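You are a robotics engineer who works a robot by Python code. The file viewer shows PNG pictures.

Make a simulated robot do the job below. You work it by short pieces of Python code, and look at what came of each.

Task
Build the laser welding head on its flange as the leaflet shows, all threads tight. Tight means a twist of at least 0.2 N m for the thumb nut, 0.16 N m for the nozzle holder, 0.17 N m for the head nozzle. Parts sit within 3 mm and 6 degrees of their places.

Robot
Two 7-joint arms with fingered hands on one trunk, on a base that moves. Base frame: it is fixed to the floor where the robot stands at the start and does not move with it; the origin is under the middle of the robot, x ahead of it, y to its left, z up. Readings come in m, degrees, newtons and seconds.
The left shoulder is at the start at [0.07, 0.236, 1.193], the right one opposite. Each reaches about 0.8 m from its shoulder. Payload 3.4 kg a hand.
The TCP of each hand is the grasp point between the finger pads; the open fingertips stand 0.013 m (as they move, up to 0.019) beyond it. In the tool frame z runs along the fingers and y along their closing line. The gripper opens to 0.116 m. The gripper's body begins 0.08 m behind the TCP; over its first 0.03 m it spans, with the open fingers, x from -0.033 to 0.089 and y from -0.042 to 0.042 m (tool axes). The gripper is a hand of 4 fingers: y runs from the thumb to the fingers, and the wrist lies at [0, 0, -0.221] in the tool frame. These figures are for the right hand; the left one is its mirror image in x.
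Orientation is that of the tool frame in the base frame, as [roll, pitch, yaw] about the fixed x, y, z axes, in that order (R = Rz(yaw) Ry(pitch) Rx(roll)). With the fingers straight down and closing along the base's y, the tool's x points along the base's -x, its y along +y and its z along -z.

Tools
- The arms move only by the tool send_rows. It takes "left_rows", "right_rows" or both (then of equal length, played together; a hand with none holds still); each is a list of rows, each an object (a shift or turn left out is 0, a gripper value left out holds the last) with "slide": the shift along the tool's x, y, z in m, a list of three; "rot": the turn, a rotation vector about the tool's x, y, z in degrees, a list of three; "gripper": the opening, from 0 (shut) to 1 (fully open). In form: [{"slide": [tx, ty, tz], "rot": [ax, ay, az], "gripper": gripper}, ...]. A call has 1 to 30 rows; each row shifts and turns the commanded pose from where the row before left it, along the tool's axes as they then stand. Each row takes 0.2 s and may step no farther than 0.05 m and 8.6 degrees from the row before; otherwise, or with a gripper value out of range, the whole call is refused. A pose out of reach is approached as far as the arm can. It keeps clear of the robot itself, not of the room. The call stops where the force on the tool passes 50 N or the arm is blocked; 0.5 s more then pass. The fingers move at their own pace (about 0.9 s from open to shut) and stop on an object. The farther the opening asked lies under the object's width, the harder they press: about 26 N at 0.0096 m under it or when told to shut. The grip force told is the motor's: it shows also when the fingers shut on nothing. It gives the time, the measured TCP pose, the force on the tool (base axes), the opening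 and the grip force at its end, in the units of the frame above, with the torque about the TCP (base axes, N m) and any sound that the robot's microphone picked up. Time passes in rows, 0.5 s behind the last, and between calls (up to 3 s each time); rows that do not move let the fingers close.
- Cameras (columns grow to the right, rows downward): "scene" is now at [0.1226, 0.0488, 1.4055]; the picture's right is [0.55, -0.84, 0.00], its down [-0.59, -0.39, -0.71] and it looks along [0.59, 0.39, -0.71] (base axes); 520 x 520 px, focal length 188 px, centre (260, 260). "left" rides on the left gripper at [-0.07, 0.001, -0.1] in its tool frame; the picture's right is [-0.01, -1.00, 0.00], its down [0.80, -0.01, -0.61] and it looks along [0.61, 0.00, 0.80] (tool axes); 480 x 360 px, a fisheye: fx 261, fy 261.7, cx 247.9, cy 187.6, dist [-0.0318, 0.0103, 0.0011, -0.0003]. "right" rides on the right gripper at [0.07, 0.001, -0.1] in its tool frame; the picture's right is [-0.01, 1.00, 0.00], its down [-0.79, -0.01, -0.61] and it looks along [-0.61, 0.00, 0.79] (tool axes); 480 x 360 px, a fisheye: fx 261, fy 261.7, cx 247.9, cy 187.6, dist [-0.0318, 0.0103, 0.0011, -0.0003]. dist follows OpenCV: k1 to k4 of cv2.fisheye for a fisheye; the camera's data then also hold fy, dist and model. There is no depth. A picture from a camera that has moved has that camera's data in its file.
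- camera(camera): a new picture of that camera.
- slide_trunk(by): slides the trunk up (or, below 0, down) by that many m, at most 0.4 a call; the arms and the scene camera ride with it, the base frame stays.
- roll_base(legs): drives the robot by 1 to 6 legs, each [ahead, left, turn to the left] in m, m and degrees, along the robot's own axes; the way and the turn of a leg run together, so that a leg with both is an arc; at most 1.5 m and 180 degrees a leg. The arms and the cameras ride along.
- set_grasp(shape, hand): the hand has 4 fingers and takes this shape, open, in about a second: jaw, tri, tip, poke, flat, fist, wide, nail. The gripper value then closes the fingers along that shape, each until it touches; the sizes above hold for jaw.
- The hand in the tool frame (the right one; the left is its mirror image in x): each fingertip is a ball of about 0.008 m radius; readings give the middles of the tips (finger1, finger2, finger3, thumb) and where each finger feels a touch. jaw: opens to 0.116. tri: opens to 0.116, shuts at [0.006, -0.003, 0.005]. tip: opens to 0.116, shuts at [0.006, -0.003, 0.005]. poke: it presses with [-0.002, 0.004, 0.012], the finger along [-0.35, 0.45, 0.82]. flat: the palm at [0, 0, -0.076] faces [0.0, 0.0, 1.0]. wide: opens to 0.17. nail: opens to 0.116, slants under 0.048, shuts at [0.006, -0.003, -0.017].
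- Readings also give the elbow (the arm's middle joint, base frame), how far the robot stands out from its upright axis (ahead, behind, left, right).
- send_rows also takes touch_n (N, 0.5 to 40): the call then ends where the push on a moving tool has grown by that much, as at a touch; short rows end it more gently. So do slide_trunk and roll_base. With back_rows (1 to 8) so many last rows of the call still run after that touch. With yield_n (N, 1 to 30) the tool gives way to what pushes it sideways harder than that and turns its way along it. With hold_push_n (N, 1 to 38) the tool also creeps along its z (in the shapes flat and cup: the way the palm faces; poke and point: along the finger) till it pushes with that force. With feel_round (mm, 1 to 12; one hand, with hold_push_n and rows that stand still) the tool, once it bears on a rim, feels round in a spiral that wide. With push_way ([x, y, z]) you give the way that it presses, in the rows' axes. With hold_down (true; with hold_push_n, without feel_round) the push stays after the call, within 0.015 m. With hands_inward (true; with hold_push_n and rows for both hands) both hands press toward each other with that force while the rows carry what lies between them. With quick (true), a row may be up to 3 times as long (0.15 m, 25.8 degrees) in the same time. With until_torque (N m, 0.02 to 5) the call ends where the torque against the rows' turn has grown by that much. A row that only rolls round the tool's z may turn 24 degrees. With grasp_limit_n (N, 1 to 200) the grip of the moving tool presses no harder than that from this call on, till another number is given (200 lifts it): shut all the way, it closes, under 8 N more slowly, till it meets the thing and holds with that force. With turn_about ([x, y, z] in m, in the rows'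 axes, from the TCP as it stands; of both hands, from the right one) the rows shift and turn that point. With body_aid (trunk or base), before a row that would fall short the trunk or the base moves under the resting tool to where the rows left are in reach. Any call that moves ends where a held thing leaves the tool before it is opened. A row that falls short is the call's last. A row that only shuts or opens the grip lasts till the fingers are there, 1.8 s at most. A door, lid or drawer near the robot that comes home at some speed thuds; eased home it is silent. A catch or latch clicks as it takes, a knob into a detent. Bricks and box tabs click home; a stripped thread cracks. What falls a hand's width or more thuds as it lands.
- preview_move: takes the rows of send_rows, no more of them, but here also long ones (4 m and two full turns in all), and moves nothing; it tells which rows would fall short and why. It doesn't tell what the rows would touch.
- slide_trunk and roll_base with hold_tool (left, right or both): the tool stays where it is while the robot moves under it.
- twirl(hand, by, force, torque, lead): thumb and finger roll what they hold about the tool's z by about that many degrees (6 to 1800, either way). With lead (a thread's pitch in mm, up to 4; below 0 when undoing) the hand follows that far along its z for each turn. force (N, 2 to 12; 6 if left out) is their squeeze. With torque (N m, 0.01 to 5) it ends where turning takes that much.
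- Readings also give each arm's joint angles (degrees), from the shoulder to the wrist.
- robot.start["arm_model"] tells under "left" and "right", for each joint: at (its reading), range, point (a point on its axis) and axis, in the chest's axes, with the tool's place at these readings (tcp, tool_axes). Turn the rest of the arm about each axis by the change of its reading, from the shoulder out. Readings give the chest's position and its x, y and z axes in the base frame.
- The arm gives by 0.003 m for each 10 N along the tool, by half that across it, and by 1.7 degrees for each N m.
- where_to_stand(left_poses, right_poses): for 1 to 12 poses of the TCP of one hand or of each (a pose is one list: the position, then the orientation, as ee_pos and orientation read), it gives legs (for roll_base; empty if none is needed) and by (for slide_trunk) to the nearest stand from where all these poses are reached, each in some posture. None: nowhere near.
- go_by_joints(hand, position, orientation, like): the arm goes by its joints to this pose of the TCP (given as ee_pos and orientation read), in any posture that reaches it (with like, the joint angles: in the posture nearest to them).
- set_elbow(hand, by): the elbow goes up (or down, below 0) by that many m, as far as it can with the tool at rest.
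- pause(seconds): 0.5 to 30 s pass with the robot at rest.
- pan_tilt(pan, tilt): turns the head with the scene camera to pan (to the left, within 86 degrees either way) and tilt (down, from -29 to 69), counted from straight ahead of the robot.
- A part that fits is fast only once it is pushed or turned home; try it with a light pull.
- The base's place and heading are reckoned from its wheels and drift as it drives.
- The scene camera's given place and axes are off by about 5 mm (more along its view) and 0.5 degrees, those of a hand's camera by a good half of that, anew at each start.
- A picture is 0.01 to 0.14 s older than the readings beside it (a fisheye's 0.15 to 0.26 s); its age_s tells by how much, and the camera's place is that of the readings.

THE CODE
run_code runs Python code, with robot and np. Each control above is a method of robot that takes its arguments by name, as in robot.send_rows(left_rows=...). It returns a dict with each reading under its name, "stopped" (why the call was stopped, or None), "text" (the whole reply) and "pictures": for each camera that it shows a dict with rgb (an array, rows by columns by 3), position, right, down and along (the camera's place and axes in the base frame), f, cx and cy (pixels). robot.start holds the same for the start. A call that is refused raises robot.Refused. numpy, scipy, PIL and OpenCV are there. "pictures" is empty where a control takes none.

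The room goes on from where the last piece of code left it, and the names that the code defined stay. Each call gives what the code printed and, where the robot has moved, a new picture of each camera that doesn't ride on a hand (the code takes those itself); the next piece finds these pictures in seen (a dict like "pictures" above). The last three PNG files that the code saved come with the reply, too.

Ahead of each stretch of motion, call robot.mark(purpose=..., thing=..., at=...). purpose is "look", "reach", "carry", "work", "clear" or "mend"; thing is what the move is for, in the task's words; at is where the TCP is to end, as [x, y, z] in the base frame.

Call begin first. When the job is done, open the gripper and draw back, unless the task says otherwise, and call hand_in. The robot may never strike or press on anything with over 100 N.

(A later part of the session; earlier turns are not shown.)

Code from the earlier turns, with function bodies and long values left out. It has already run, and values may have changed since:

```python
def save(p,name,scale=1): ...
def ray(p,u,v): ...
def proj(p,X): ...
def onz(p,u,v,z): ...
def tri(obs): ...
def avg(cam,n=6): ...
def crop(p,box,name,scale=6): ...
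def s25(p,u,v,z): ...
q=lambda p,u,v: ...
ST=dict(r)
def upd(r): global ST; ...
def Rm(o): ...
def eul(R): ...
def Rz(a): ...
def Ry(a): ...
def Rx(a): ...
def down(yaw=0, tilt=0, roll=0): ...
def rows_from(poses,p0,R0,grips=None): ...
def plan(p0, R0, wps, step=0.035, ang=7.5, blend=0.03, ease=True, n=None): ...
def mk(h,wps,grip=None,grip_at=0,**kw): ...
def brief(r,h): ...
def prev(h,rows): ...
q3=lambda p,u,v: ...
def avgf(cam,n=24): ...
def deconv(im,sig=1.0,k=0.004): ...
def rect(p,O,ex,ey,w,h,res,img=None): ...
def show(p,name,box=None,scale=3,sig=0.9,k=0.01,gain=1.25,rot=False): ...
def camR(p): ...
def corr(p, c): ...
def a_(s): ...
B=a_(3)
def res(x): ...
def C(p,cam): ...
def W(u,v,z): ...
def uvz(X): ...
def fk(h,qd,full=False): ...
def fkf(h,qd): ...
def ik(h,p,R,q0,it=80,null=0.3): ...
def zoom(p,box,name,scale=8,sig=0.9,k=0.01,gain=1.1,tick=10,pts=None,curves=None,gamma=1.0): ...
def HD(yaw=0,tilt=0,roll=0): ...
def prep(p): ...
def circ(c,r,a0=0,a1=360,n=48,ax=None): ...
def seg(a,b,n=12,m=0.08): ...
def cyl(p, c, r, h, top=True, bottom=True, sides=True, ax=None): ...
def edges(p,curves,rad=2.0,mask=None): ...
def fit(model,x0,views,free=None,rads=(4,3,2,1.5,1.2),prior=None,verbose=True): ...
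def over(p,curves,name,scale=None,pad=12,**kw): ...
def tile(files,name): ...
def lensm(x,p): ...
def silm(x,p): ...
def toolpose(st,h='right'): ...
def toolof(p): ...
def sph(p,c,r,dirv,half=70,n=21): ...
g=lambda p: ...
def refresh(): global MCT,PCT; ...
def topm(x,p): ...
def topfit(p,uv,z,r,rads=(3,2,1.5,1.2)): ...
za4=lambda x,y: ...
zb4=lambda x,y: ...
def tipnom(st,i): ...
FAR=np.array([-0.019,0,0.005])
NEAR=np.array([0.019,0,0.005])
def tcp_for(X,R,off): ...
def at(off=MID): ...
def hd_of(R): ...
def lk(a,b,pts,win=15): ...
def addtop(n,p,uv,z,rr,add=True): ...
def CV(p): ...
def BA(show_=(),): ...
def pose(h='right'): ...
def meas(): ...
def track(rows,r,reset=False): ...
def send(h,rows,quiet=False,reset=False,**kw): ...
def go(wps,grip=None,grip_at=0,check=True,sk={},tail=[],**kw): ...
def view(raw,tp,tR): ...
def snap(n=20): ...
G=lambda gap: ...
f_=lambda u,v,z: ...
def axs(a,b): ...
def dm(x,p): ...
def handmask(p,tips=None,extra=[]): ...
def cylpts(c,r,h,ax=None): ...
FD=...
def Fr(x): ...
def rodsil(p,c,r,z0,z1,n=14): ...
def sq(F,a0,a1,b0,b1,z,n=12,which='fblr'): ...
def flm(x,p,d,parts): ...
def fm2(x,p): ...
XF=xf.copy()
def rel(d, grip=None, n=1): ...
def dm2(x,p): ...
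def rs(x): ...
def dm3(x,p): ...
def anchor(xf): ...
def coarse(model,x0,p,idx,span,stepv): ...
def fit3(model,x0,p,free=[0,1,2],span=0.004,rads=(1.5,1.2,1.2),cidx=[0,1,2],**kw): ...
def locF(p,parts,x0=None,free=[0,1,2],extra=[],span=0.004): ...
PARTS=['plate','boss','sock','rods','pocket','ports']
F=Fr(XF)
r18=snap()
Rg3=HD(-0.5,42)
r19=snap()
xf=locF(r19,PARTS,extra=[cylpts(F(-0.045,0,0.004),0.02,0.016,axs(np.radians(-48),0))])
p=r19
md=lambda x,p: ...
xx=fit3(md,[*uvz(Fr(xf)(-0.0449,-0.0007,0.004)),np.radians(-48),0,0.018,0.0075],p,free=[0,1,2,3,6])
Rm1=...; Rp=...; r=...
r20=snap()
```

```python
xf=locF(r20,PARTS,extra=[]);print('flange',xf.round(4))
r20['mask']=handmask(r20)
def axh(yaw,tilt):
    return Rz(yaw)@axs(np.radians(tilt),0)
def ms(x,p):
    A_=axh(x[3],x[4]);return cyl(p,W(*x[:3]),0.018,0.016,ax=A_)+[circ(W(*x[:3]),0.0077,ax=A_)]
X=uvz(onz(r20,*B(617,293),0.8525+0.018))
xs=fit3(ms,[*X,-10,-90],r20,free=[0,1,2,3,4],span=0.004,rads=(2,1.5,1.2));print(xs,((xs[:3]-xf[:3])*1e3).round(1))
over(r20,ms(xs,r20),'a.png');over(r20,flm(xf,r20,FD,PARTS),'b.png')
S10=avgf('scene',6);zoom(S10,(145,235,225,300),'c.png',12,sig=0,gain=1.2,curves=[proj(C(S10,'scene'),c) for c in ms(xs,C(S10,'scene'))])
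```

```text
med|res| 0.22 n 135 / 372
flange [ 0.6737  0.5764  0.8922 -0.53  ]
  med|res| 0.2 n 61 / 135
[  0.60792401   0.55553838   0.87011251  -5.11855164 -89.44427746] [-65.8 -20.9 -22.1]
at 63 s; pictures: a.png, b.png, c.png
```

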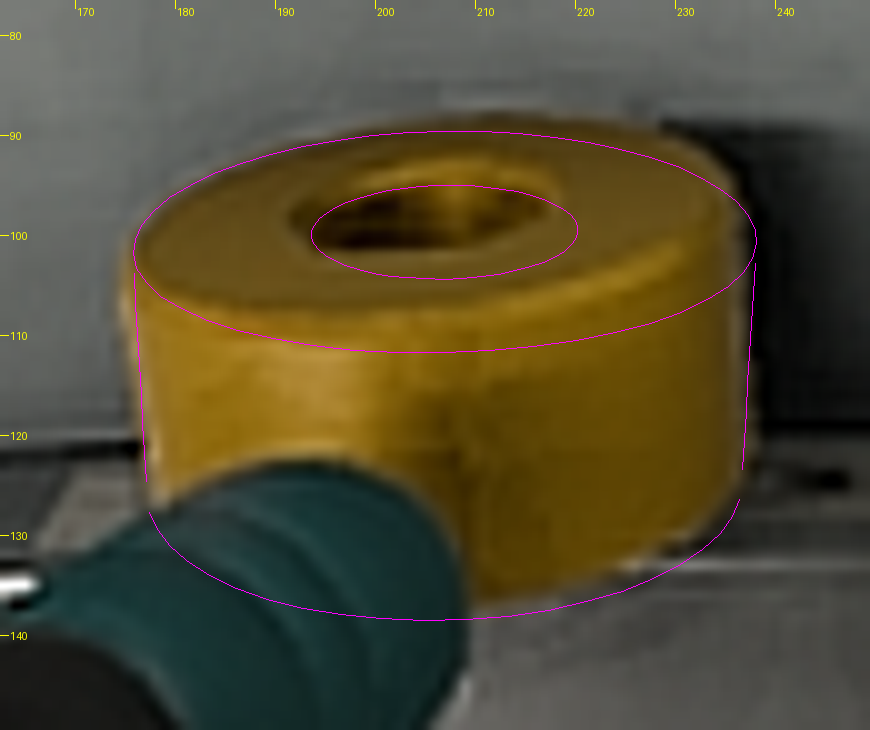

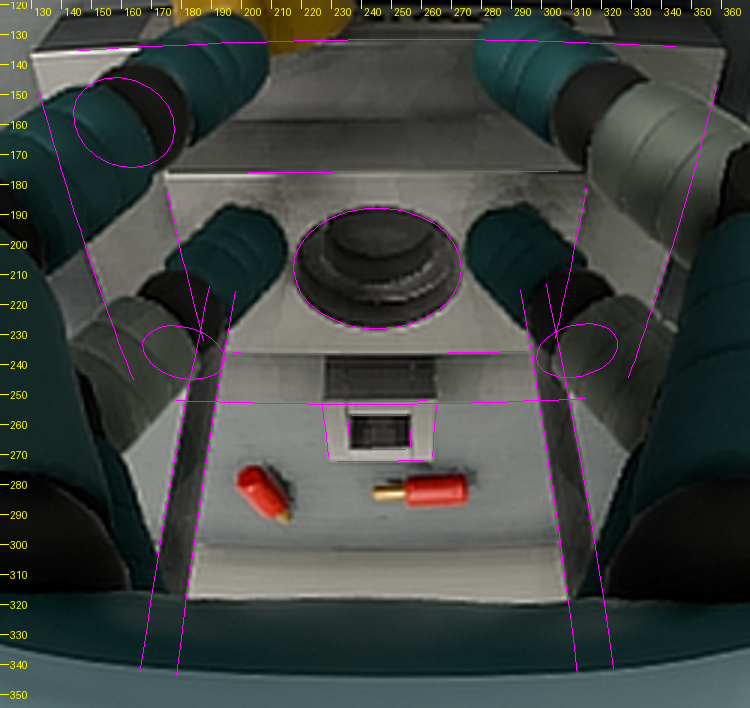

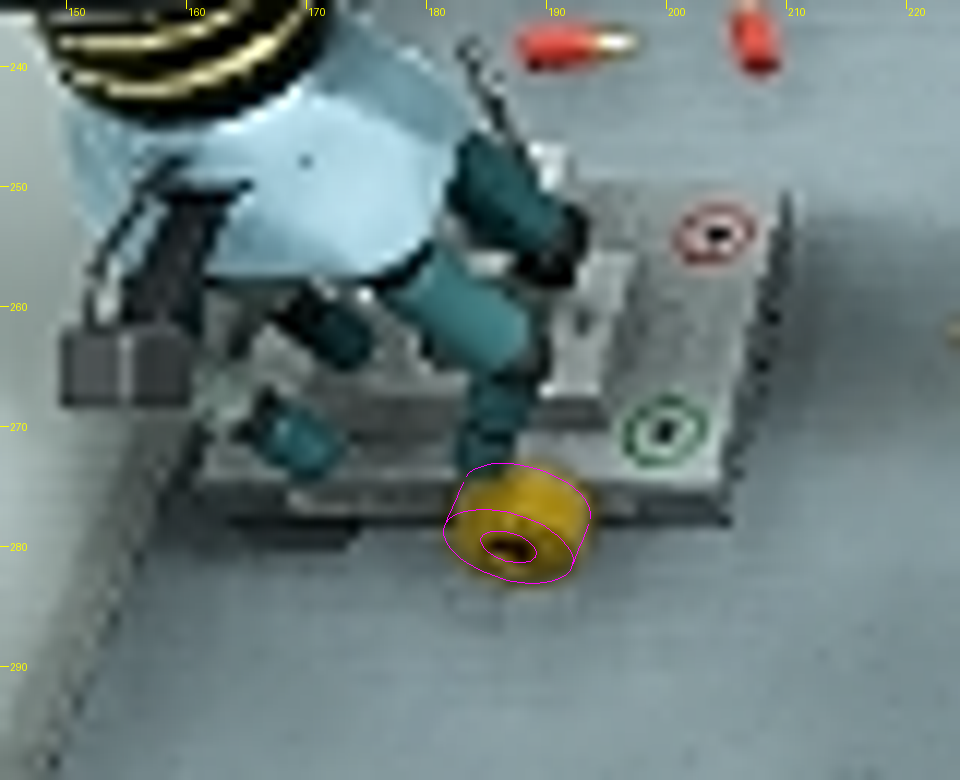

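```python
x=coarse(ms,[0.6065,0.555,0.8705,8,-90],r20,[0,1,2,3],[0.003,0.003,0.003,8],[0.0005,0.0005,0.0005,2])
xs=fit(ms,x,[r20],free=[0,1,2,3],rads=(1.5,1.2));print(xs,((xs[:3]-xf[:3])*1e3).round(1))
over(r20,ms(xs,r20),'a.png')
d=anchor(xf);A_=axh(xs[3],xs[4]);gp=W(*xs[:3])+d-A_[:,2]*0.007;print(uvz(gp))
Rg4=HD(xs[3],50);Rm1=HD(xs[3],35)
wp=[(tcp_for(gp+W(-0.016,0,0.026),Rm1,NEAR),Rm1),(tcp_for(gp,Rg4,NEAR),Rg4)]
ps=plan(*pose(),wp,step=0.01,ang=6,blend=0.006)
for p_,R_ in ps: print([((uvz(p_+R_@o)-XF[:3])*1e3).round(0).tolist() for o in (NEAR,FAR)],np.round(hd_of(R_)))
prev('right',rows_from(ps,*pose()))
```

```text
med|res| 0.25 n 99 / 135
[  0.60762192   0.55424917   0.8660586    1.80600311 -90.        ] [-66.1 -22.2 -26.1]
anchor shift mm [-0.45 -0.32 -0.77]
[0.6141722  0.55414625 0.86528601]
[[-62.0, -2.0, 14.0], [-24.0, -2.0, 18.0]] [-0.  5.  0.]
[[-65.0, -5.0, 11.0], [-27.0, -5.0, 18.0]] [ 0. 11.  0.]
[[-67.0, -9.0, 9.0], [-31.0, -9.0, 19.0]] [ 0. 16.  0.]
[[-70.0, -13.0, 6.0], [-35.0, -13.0, 20.0]] [ 1. 22.  0.]
[[-72.0, -17.0, 3.0], [-39.0, -16.0, 21.0]] [ 1. 28.  0.]
[[-74.0, -21.0, 0.0], [-42.0, -20.0, 21.0]] [ 2. 33.  0.]
[[-71.0, -22.0, -7.0], [-42.0, -21.0, 17.0]] [ 2. 39.  0.]
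[[-66.0, -22.0, -16.0], [-38.0, -21.0, 10.0]] [ 2. 44.  0.]
[[-61.0, -22.0, -23.0], [-36.0, -21.0, 5.0]] [ 2. 48.  0.]
[[-59.0, -22.0, -26.0], [-35.0, -21.0, 3.0]] [ 2. 50.  0.]
every row is in reach
right fingertips at the last pose, as now bent (base frame): [[0.425, 0.728, 0.864], [0.447, 0.737, 0.894], [0.462, 0.692, 0.894], [0.439, 0.685, 0.864]]
at 63 s; pictures: scene, a.png
```

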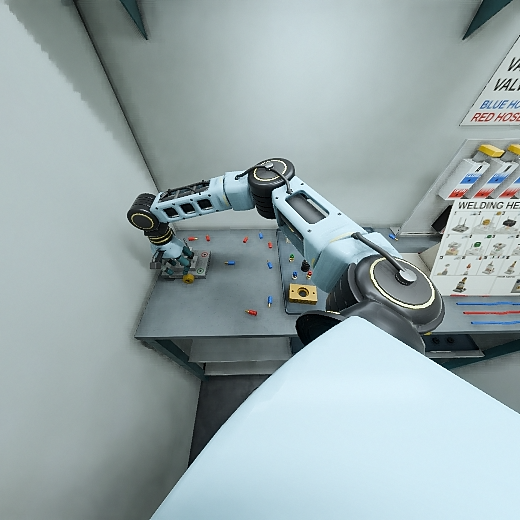

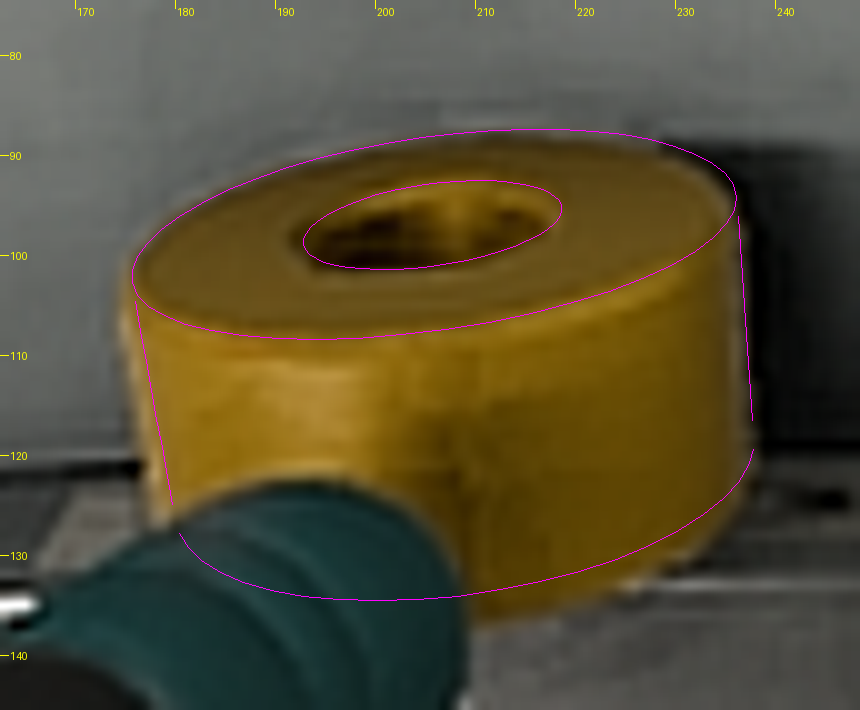

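```python
gp=F(-0.0598,-0.0213,-0.021);Rg4=HD(1.5,50);Rm1=HD(1.5,35)
r=go([(tcp_for(gp+W(-0.012,0,0.026),Rm1,NEAR),Rm1),(tcp_for(gp,Rg4,NEAR),Rg4)],grip=G(0.05),step=0.01,ang=6,blend=0.006)
r21=snap();show(r21,'a.png',gain=1.2)
xf=locF(r21,PARTS,extra=[cylpts(F(-0.0665,-0.0213,-0.021),0.02,0.017,axh(1.5,-90))]);print('flange',xf.round(4))
r21['mask']=handmask(r21)
x=coarse(ms,[*uvz(F(-0.0665,-0.0213,-0.021)),1.5,-90],r21,[0,1,2,3],[0.004,0.003,0.003,6],[0.0005,0.0005,0.0005,2])
xs=fit(ms,x,[r21],free=[0,1,2,3],rads=(1.5,1.2));print(xs,((xs[:3]-xf[:3])*1e3).round(1),'near',((at(NEAR)-xs[:3])*1e3).round(1))
over(r21,ms(xs,r21),'b.png',gamma=0.7)
```

```text
t=65.8 stop=None F=[-0.1, 0.6, 0.5] T=[-0.04, 0.01, 0.01] gap=0.0501 gf=0.0 J=[96.3, 18.5, -127.3, 96.6, 53.4, -88.7, 47.7] elb=[0.58 0.33 1.2 ]
   n 10 tcp [0.6217 0.5556 0.8882] inn [ 0.2  0.4 -0.2] hd [ 1.75 50.01 -0.34] tips [[19.0, 33.4, 3.5], [-19.1, 32.2, 3.9], [-19.4, -33.4, 3.5], [18.6, -32.7, 4.1]]
  med|res| 0.15 n 149 / 372
flange [ 0.668   0.5765  0.8905 -0.53  ]
  med|res| 0.27 n 117 / 135
[  0.60853714   0.55431217   0.86846367   0.80252444 -90.        ] [-59.5 -22.2 -22.1] near [4.8 1.  1.9]
at 66 s; pictures: scene, a.png, b.png
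```

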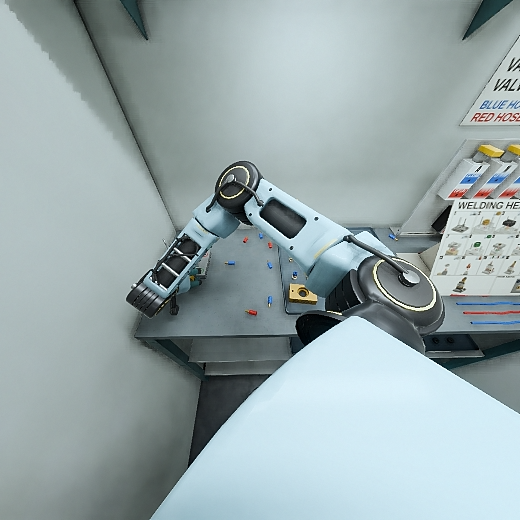

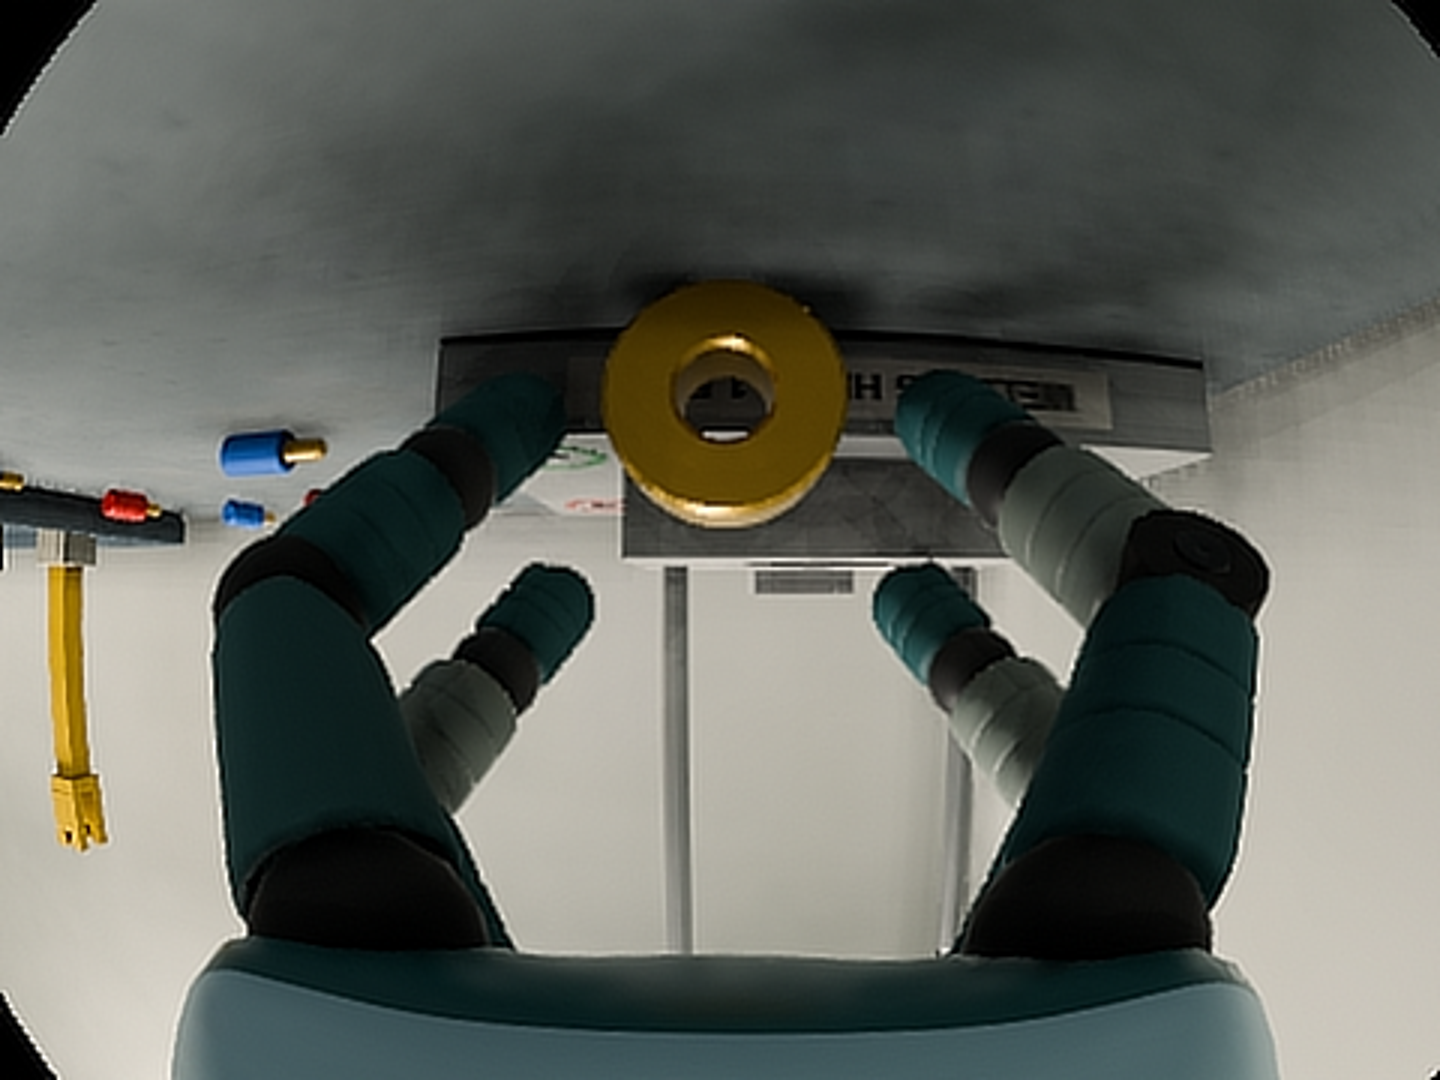

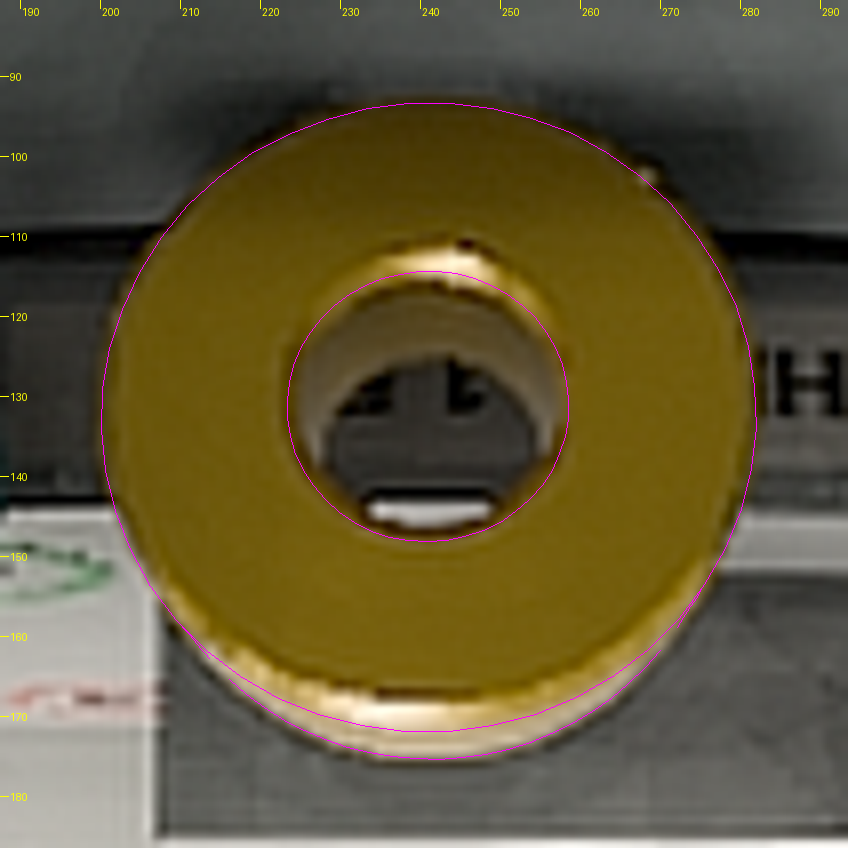

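```python
t0=ST['time']
r=send('right',rel(W(0.0007,-0.001,-0.0016))+[{'gripper':0.0}],grasp_limit_n=15);print(r['time']-t0)
r22=snap();show(r22,'a.png',gain=1.2)
```

```text
t=67.5 stop=None F=[0.3, 0.8, 0.4] T=[0.01, 0.01, 0.0] gap=0.0273 gf=0.0 J=[96.0, 18.5, -127.3, 96.5, 53.1, -88.6, 47.7] elb=[0.57 0.33 1.21]
   n 2 tcp [0.6223 0.5547 0.8865] inn [-0.3  1.1 -0.3] hd [ 1.73 49.97 -0.32] tips [[19.6, 25.7, 4.8], [-18.5, 15.7, 4.8], [-19.1, -15.9, 5.6], [19.2, -26.4, 5.1]]
1.7000000000000028
at 67 s; pictures: scene, a.png
```

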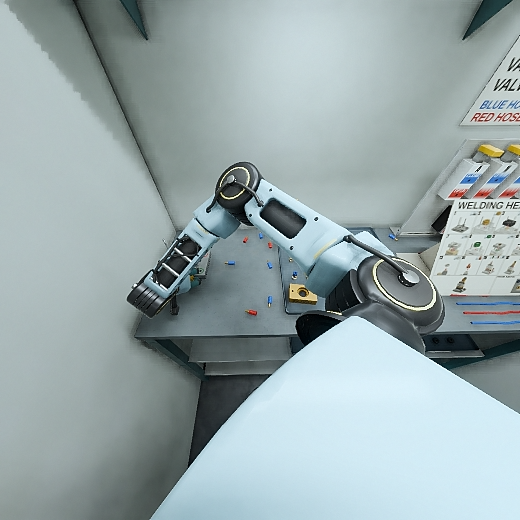

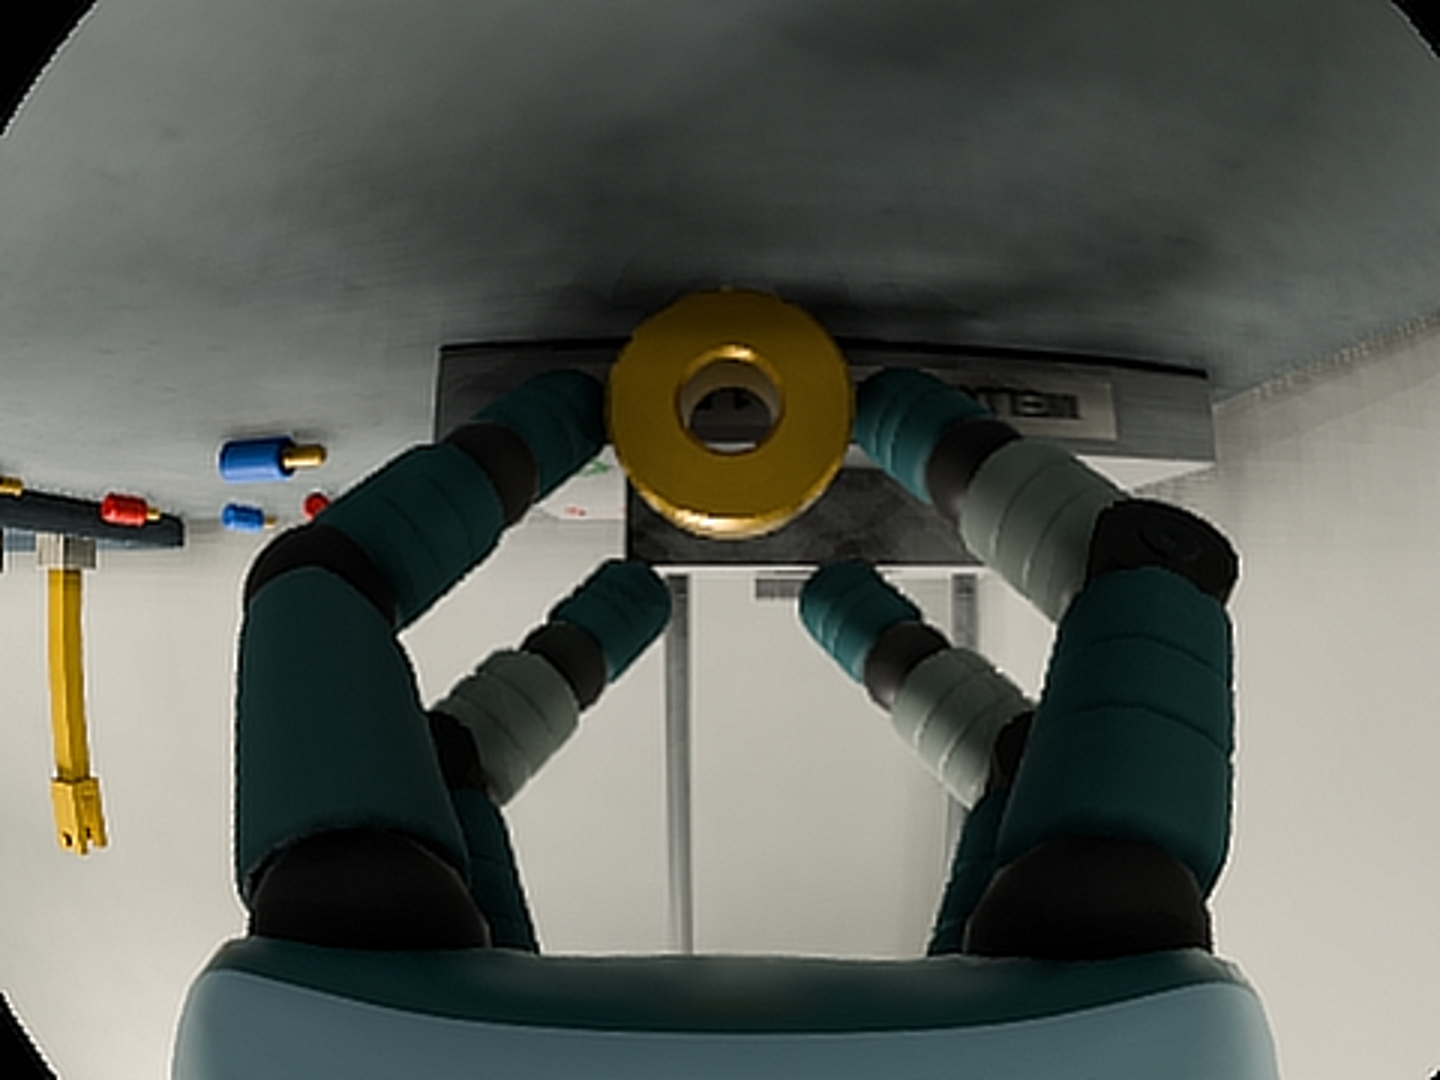

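```python
for i in range(2):
    r=upd(robot.pause(seconds=0.6));print(r['time'],r['right_finger_gap'],r['right_gripper_force'],r['right_fingertips'],r.get('right_touch'),r['right_force'])
r23=snap();show(r23,'a.png',gain=1.2)
```

```text
68.1 0.0214 5.2 [[0.0196, 0.0257, 0.0048], [-0.0186, 0.0078, 0.0056], [-0.0191, -0.0057, 0.0048], [0.0192, -0.0264, 0.0051]] None [0.3, 0.1, 0.8]
68.7 0.0201 15.3 [[0.0192, 0.023, 0.0032], [-0.0195, 0.0057, 0.0042], [-0.0188, -0.0038, 0.004], [0.0189, -0.0231, 0.0041]] [[0.0186, 0.0175, 0.0038], None, None, [0.0188, -0.0176, 0.0056]] [-0.1, -0.5, -0.4]
at 69 s; pictures: scene, a.png
```

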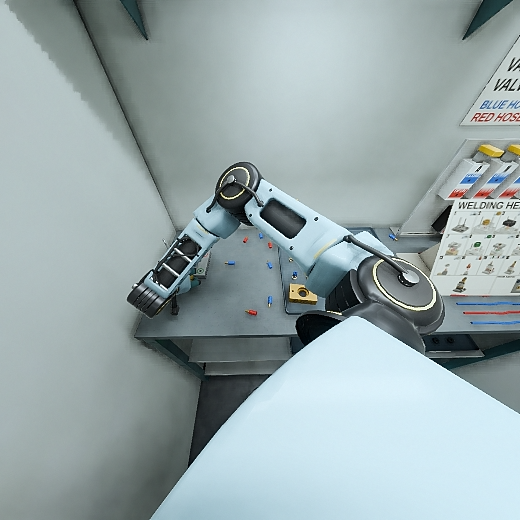

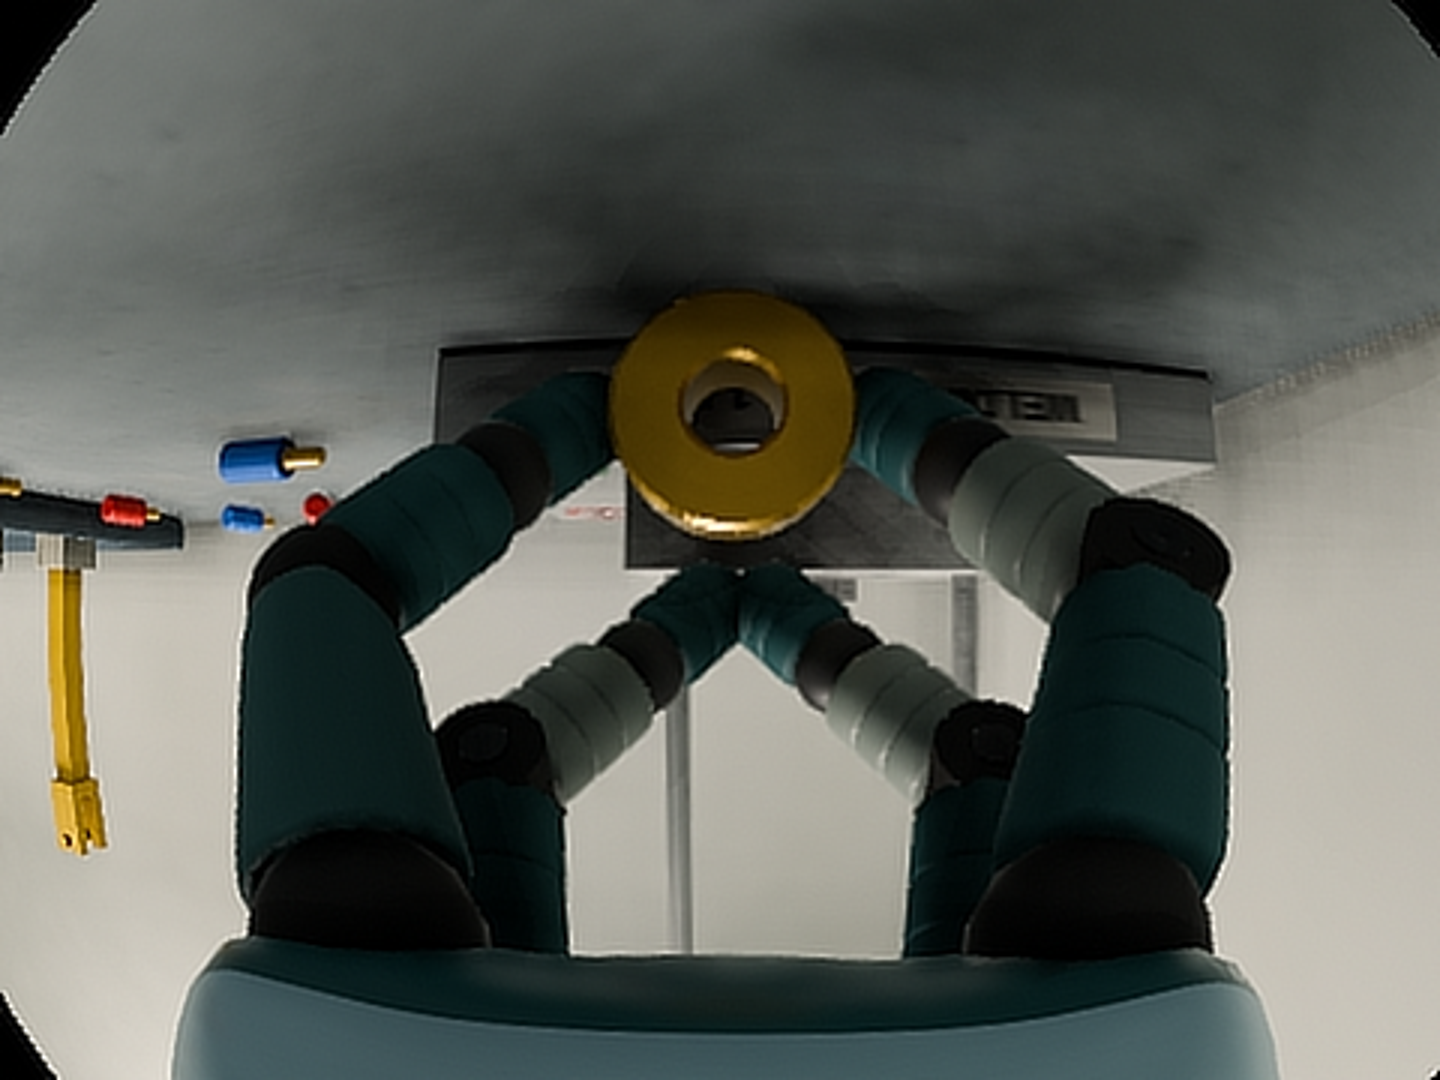

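```python
Rq=HD(1.5,-3);Rm1=HD(1.5,38)
r=go([(tcp_for(W(0.60,0.553,0.888),Rm1,NEAR),Rm1),(tcp_for(W(0.565,0.535,0.878),Rq,NEAR),Rq)],step=0.008,ang=6,blend=0.006)
r24=snap();show(r24,'a.png',gain=1.2)
```

```text
t=71.4 stop=None F=[0.2, -0.6, -1.9] T=[0.02, -0.02, 0.01] gap=0.0201 gf=15.0 J=[92.1, 40.2, -109.0, 90.5, 94.5, -71.9, 7.6] elb=[0.62 0.25 1.2 ]
   n 11 tcp [0.5842 0.5355 0.882 ] inn [-0.4  0.  -0.3] hd [ 1.54 -2.95  0.01] tips [[19.2, 23.0, 3.2], [-19.5, 5.7, 4.2], [-18.8, -3.8, 4.0], [18.9, -23.1, 4.1]]
   right_touch : [[0.0178, 0.0178, 0.0036], None, None, [0.019, -0.0176, 0.0047]]
at 71 s; pictures: scene, a.png
```

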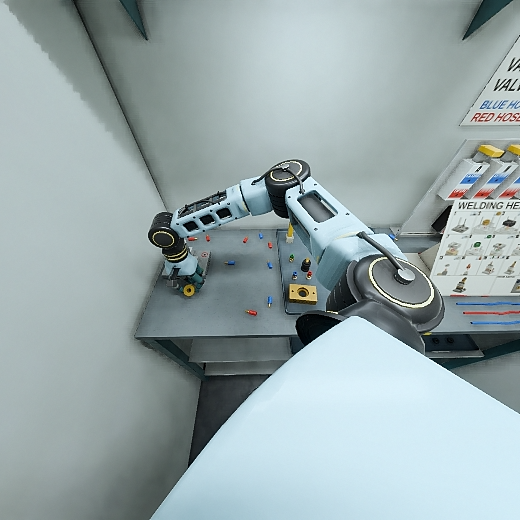

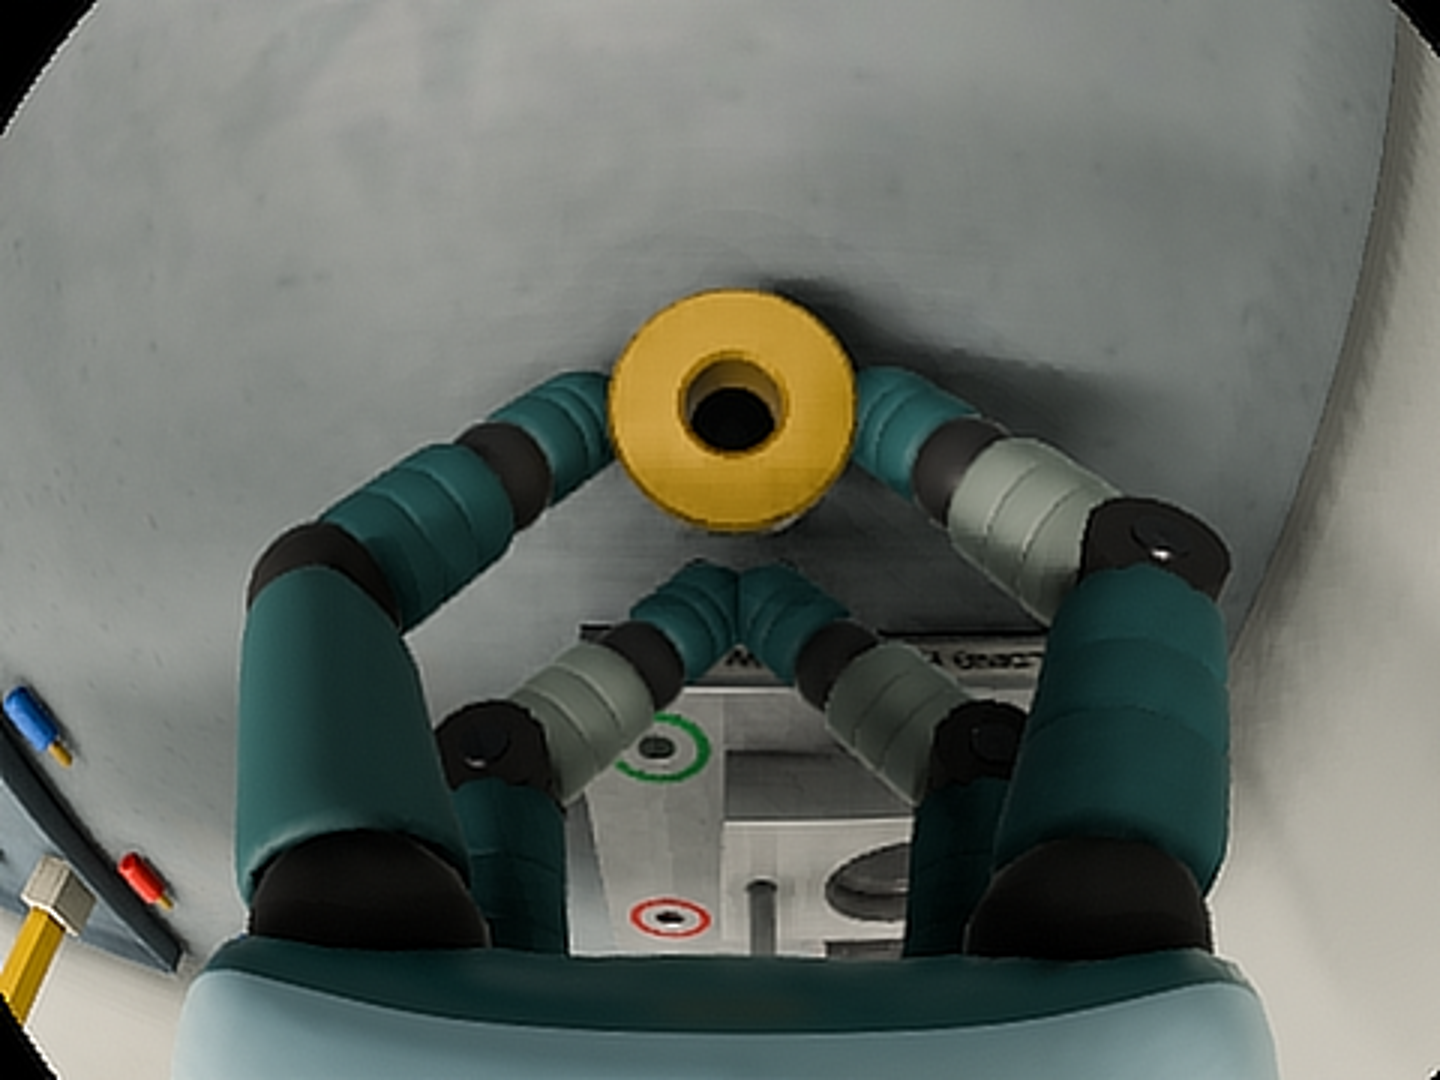

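```python
r24['mask']=handmask(r24)
def mt(x,p):
    A_=axh(1.5,x[3]);c=W(*x[:3]);return [circ(c,0.0179,ax=A_),circ(c,0.0075,ax=A_),circ(c-A_[:,2]*0.015,0.0072,-70,70,16,ax=A_)]
X=at(NEAR)+np.array([-0.0065*0.6,0,0.0065*0.8])
x=coarse(mt,[*X,-35],r24,[0,1,2,3],[0.003,0.002,0.003,6],[0.0005,0.0005,0.0005,2]);x=fit(mt,x,[r24],rads=(1.5,1.2));print(x,at(NEAR))
over(r24,mt(x,r24),'a.png')
A_=axh(1.5,x[3]);c=W(*x[:3]);edge=c-A_[:,2]*0.0155-A_[:,0]*0.0175;pin=W(*at(NEAR));print(uvz(edge),A_.T@(pin-c))
ZT=XF[2]-0.0390
loc=A_.T@(pin-edge);e0=edge.copy();e0[2]=ZT
wp=[]
for t in np.linspace(x[3],0,6):
    R_=HD(1.5,-3+ (t-x[3])*0.12);wp.append((tcp_for(e0+axh(1.5,t)@loc,R_,NEAR),R_))
print([uvz(w[0]).round(4) for w in wp])
```

```text
med|res| 0.24 n 82 / 112
[  0.56295041   0.53519554   0.88043681 -27.59495045] [0.56496396 0.53498819 0.87794859]
[0.55462387 0.5349775  0.8585937 ] [ 0.00062648 -0.00025998 -0.00313505]
[array([0.5842, 0.5355, 0.8758]), array([0.586 , 0.5355, 0.8749]), array([0.5876, 0.5356, 0.8739]), array([0.5891, 0.5356, 0.8727]), array([0.5905, 0.5357, 0.8713]), array([0.5917, 0.5357, 0.8699])]
at 71 s; pictures: a.png
```

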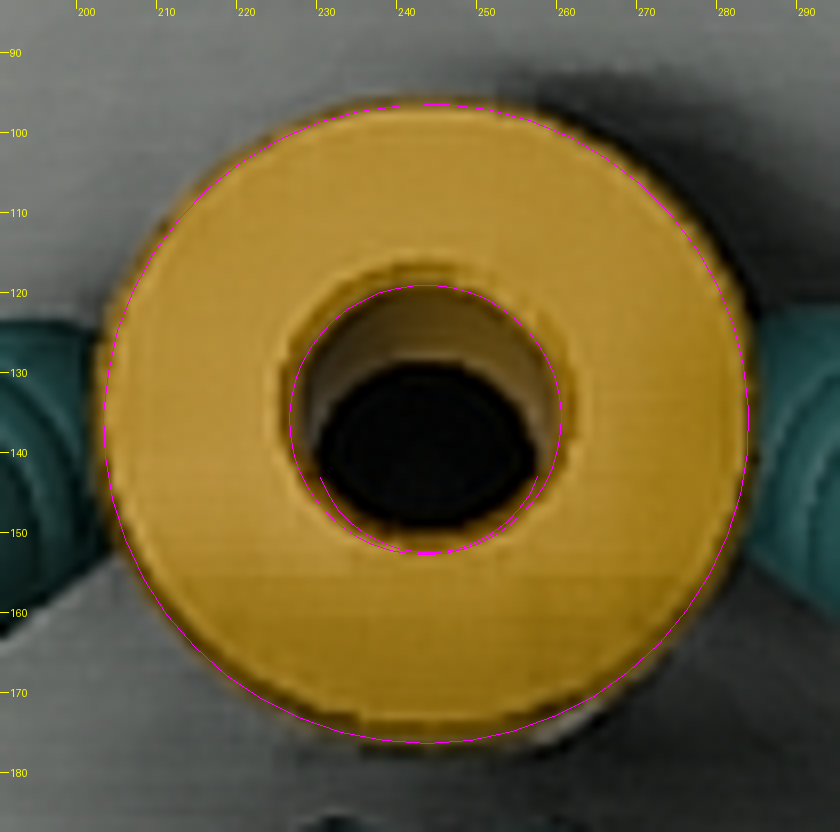

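```python
loc=np.array([0.0175,0,0.0098]);e0=pin-axh(1.5,-36)@loc;e0[2]=ZT
wp=[]
for t in np.linspace(-36,0,5):
    R_=HD(1.5,-3+(t+36)/9);wp.append((tcp_for(e0+axh(1.5,t)@loc,R_,NEAR),R_))
r=go(wp,step=0.003,blend=0.001)
r25=snap();show(r25,'a.png',gain=1.2)
```

```text
t=73.3 stop=None F=[1.0, -0.7, 2.6] T=[-0.04, 0.07, -0.01] gap=0.0201 gf=14.7 J=[91.4, 39.3, -110.4, 90.3, 90.1, -70.4, 9.6] elb=[0.61 0.25 1.19]
   n 8 tcp [0.593  0.5358 0.8676] inn [0.1 1.  0.3] hd [1.64 0.81 0.26] tips [[19.2, 23.0, 3.2], [-19.5, 5.7, 4.2], [-18.8, -3.8, 4.0], [18.9, -22.3, 3.6]]
   right_touch : [[0.0182, 0.0182, 0.004], None, None, [0.0193, -0.0162, 0.0048]]
at 73 s; pictures: scene, a.png
```

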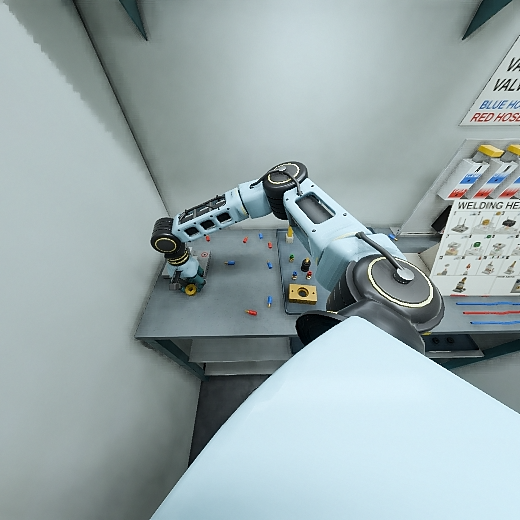

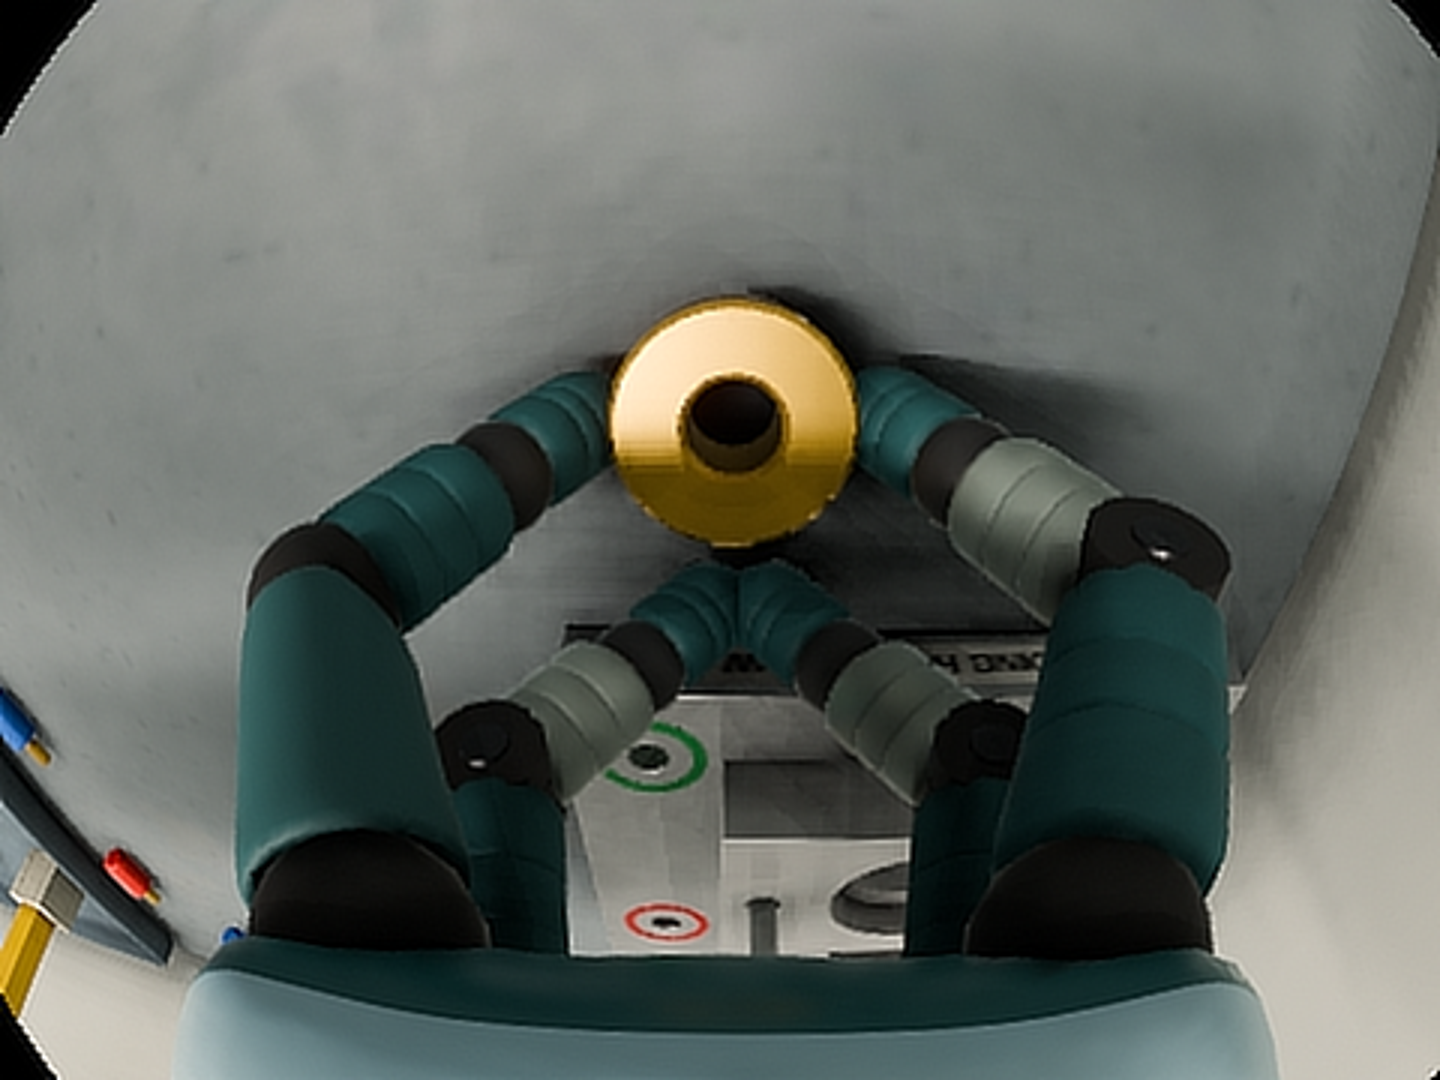

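```python
t0=ST['time']
r=send('right',[{'gripper':G(0.046)}]);print(r['time']-t0)
r26=snap();show(r26,'a.png',gain=1.2)
```

```text
t=74.5 stop=None F=[0.2, 0.3, 0.0] T=[0.02, 0.03, -0.02] gap=0.0457 gf=0.0 J=[91.4, 39.3, -110.5, 90.4, 89.9, -70.3, 9.8] elb=[0.62 0.25 1.19]
   n 1 tcp [0.593  0.5358 0.8676] inn [ 0.   0.4 -0.7] hd [1.64 0.81 0.26] tips [[19.0, 32.0, 4.9], [-19.1, 30.7, 3.7], [-18.6, -30.3, 6.0], [18.8, -31.4, 5.8]]
   left_mean force : [0.05, -0.12, -0.04]
   right_mean force : [0.21, -0.09, 0.46]
1.2000000000000028
at 75 s; pictures: scene, a.png
```

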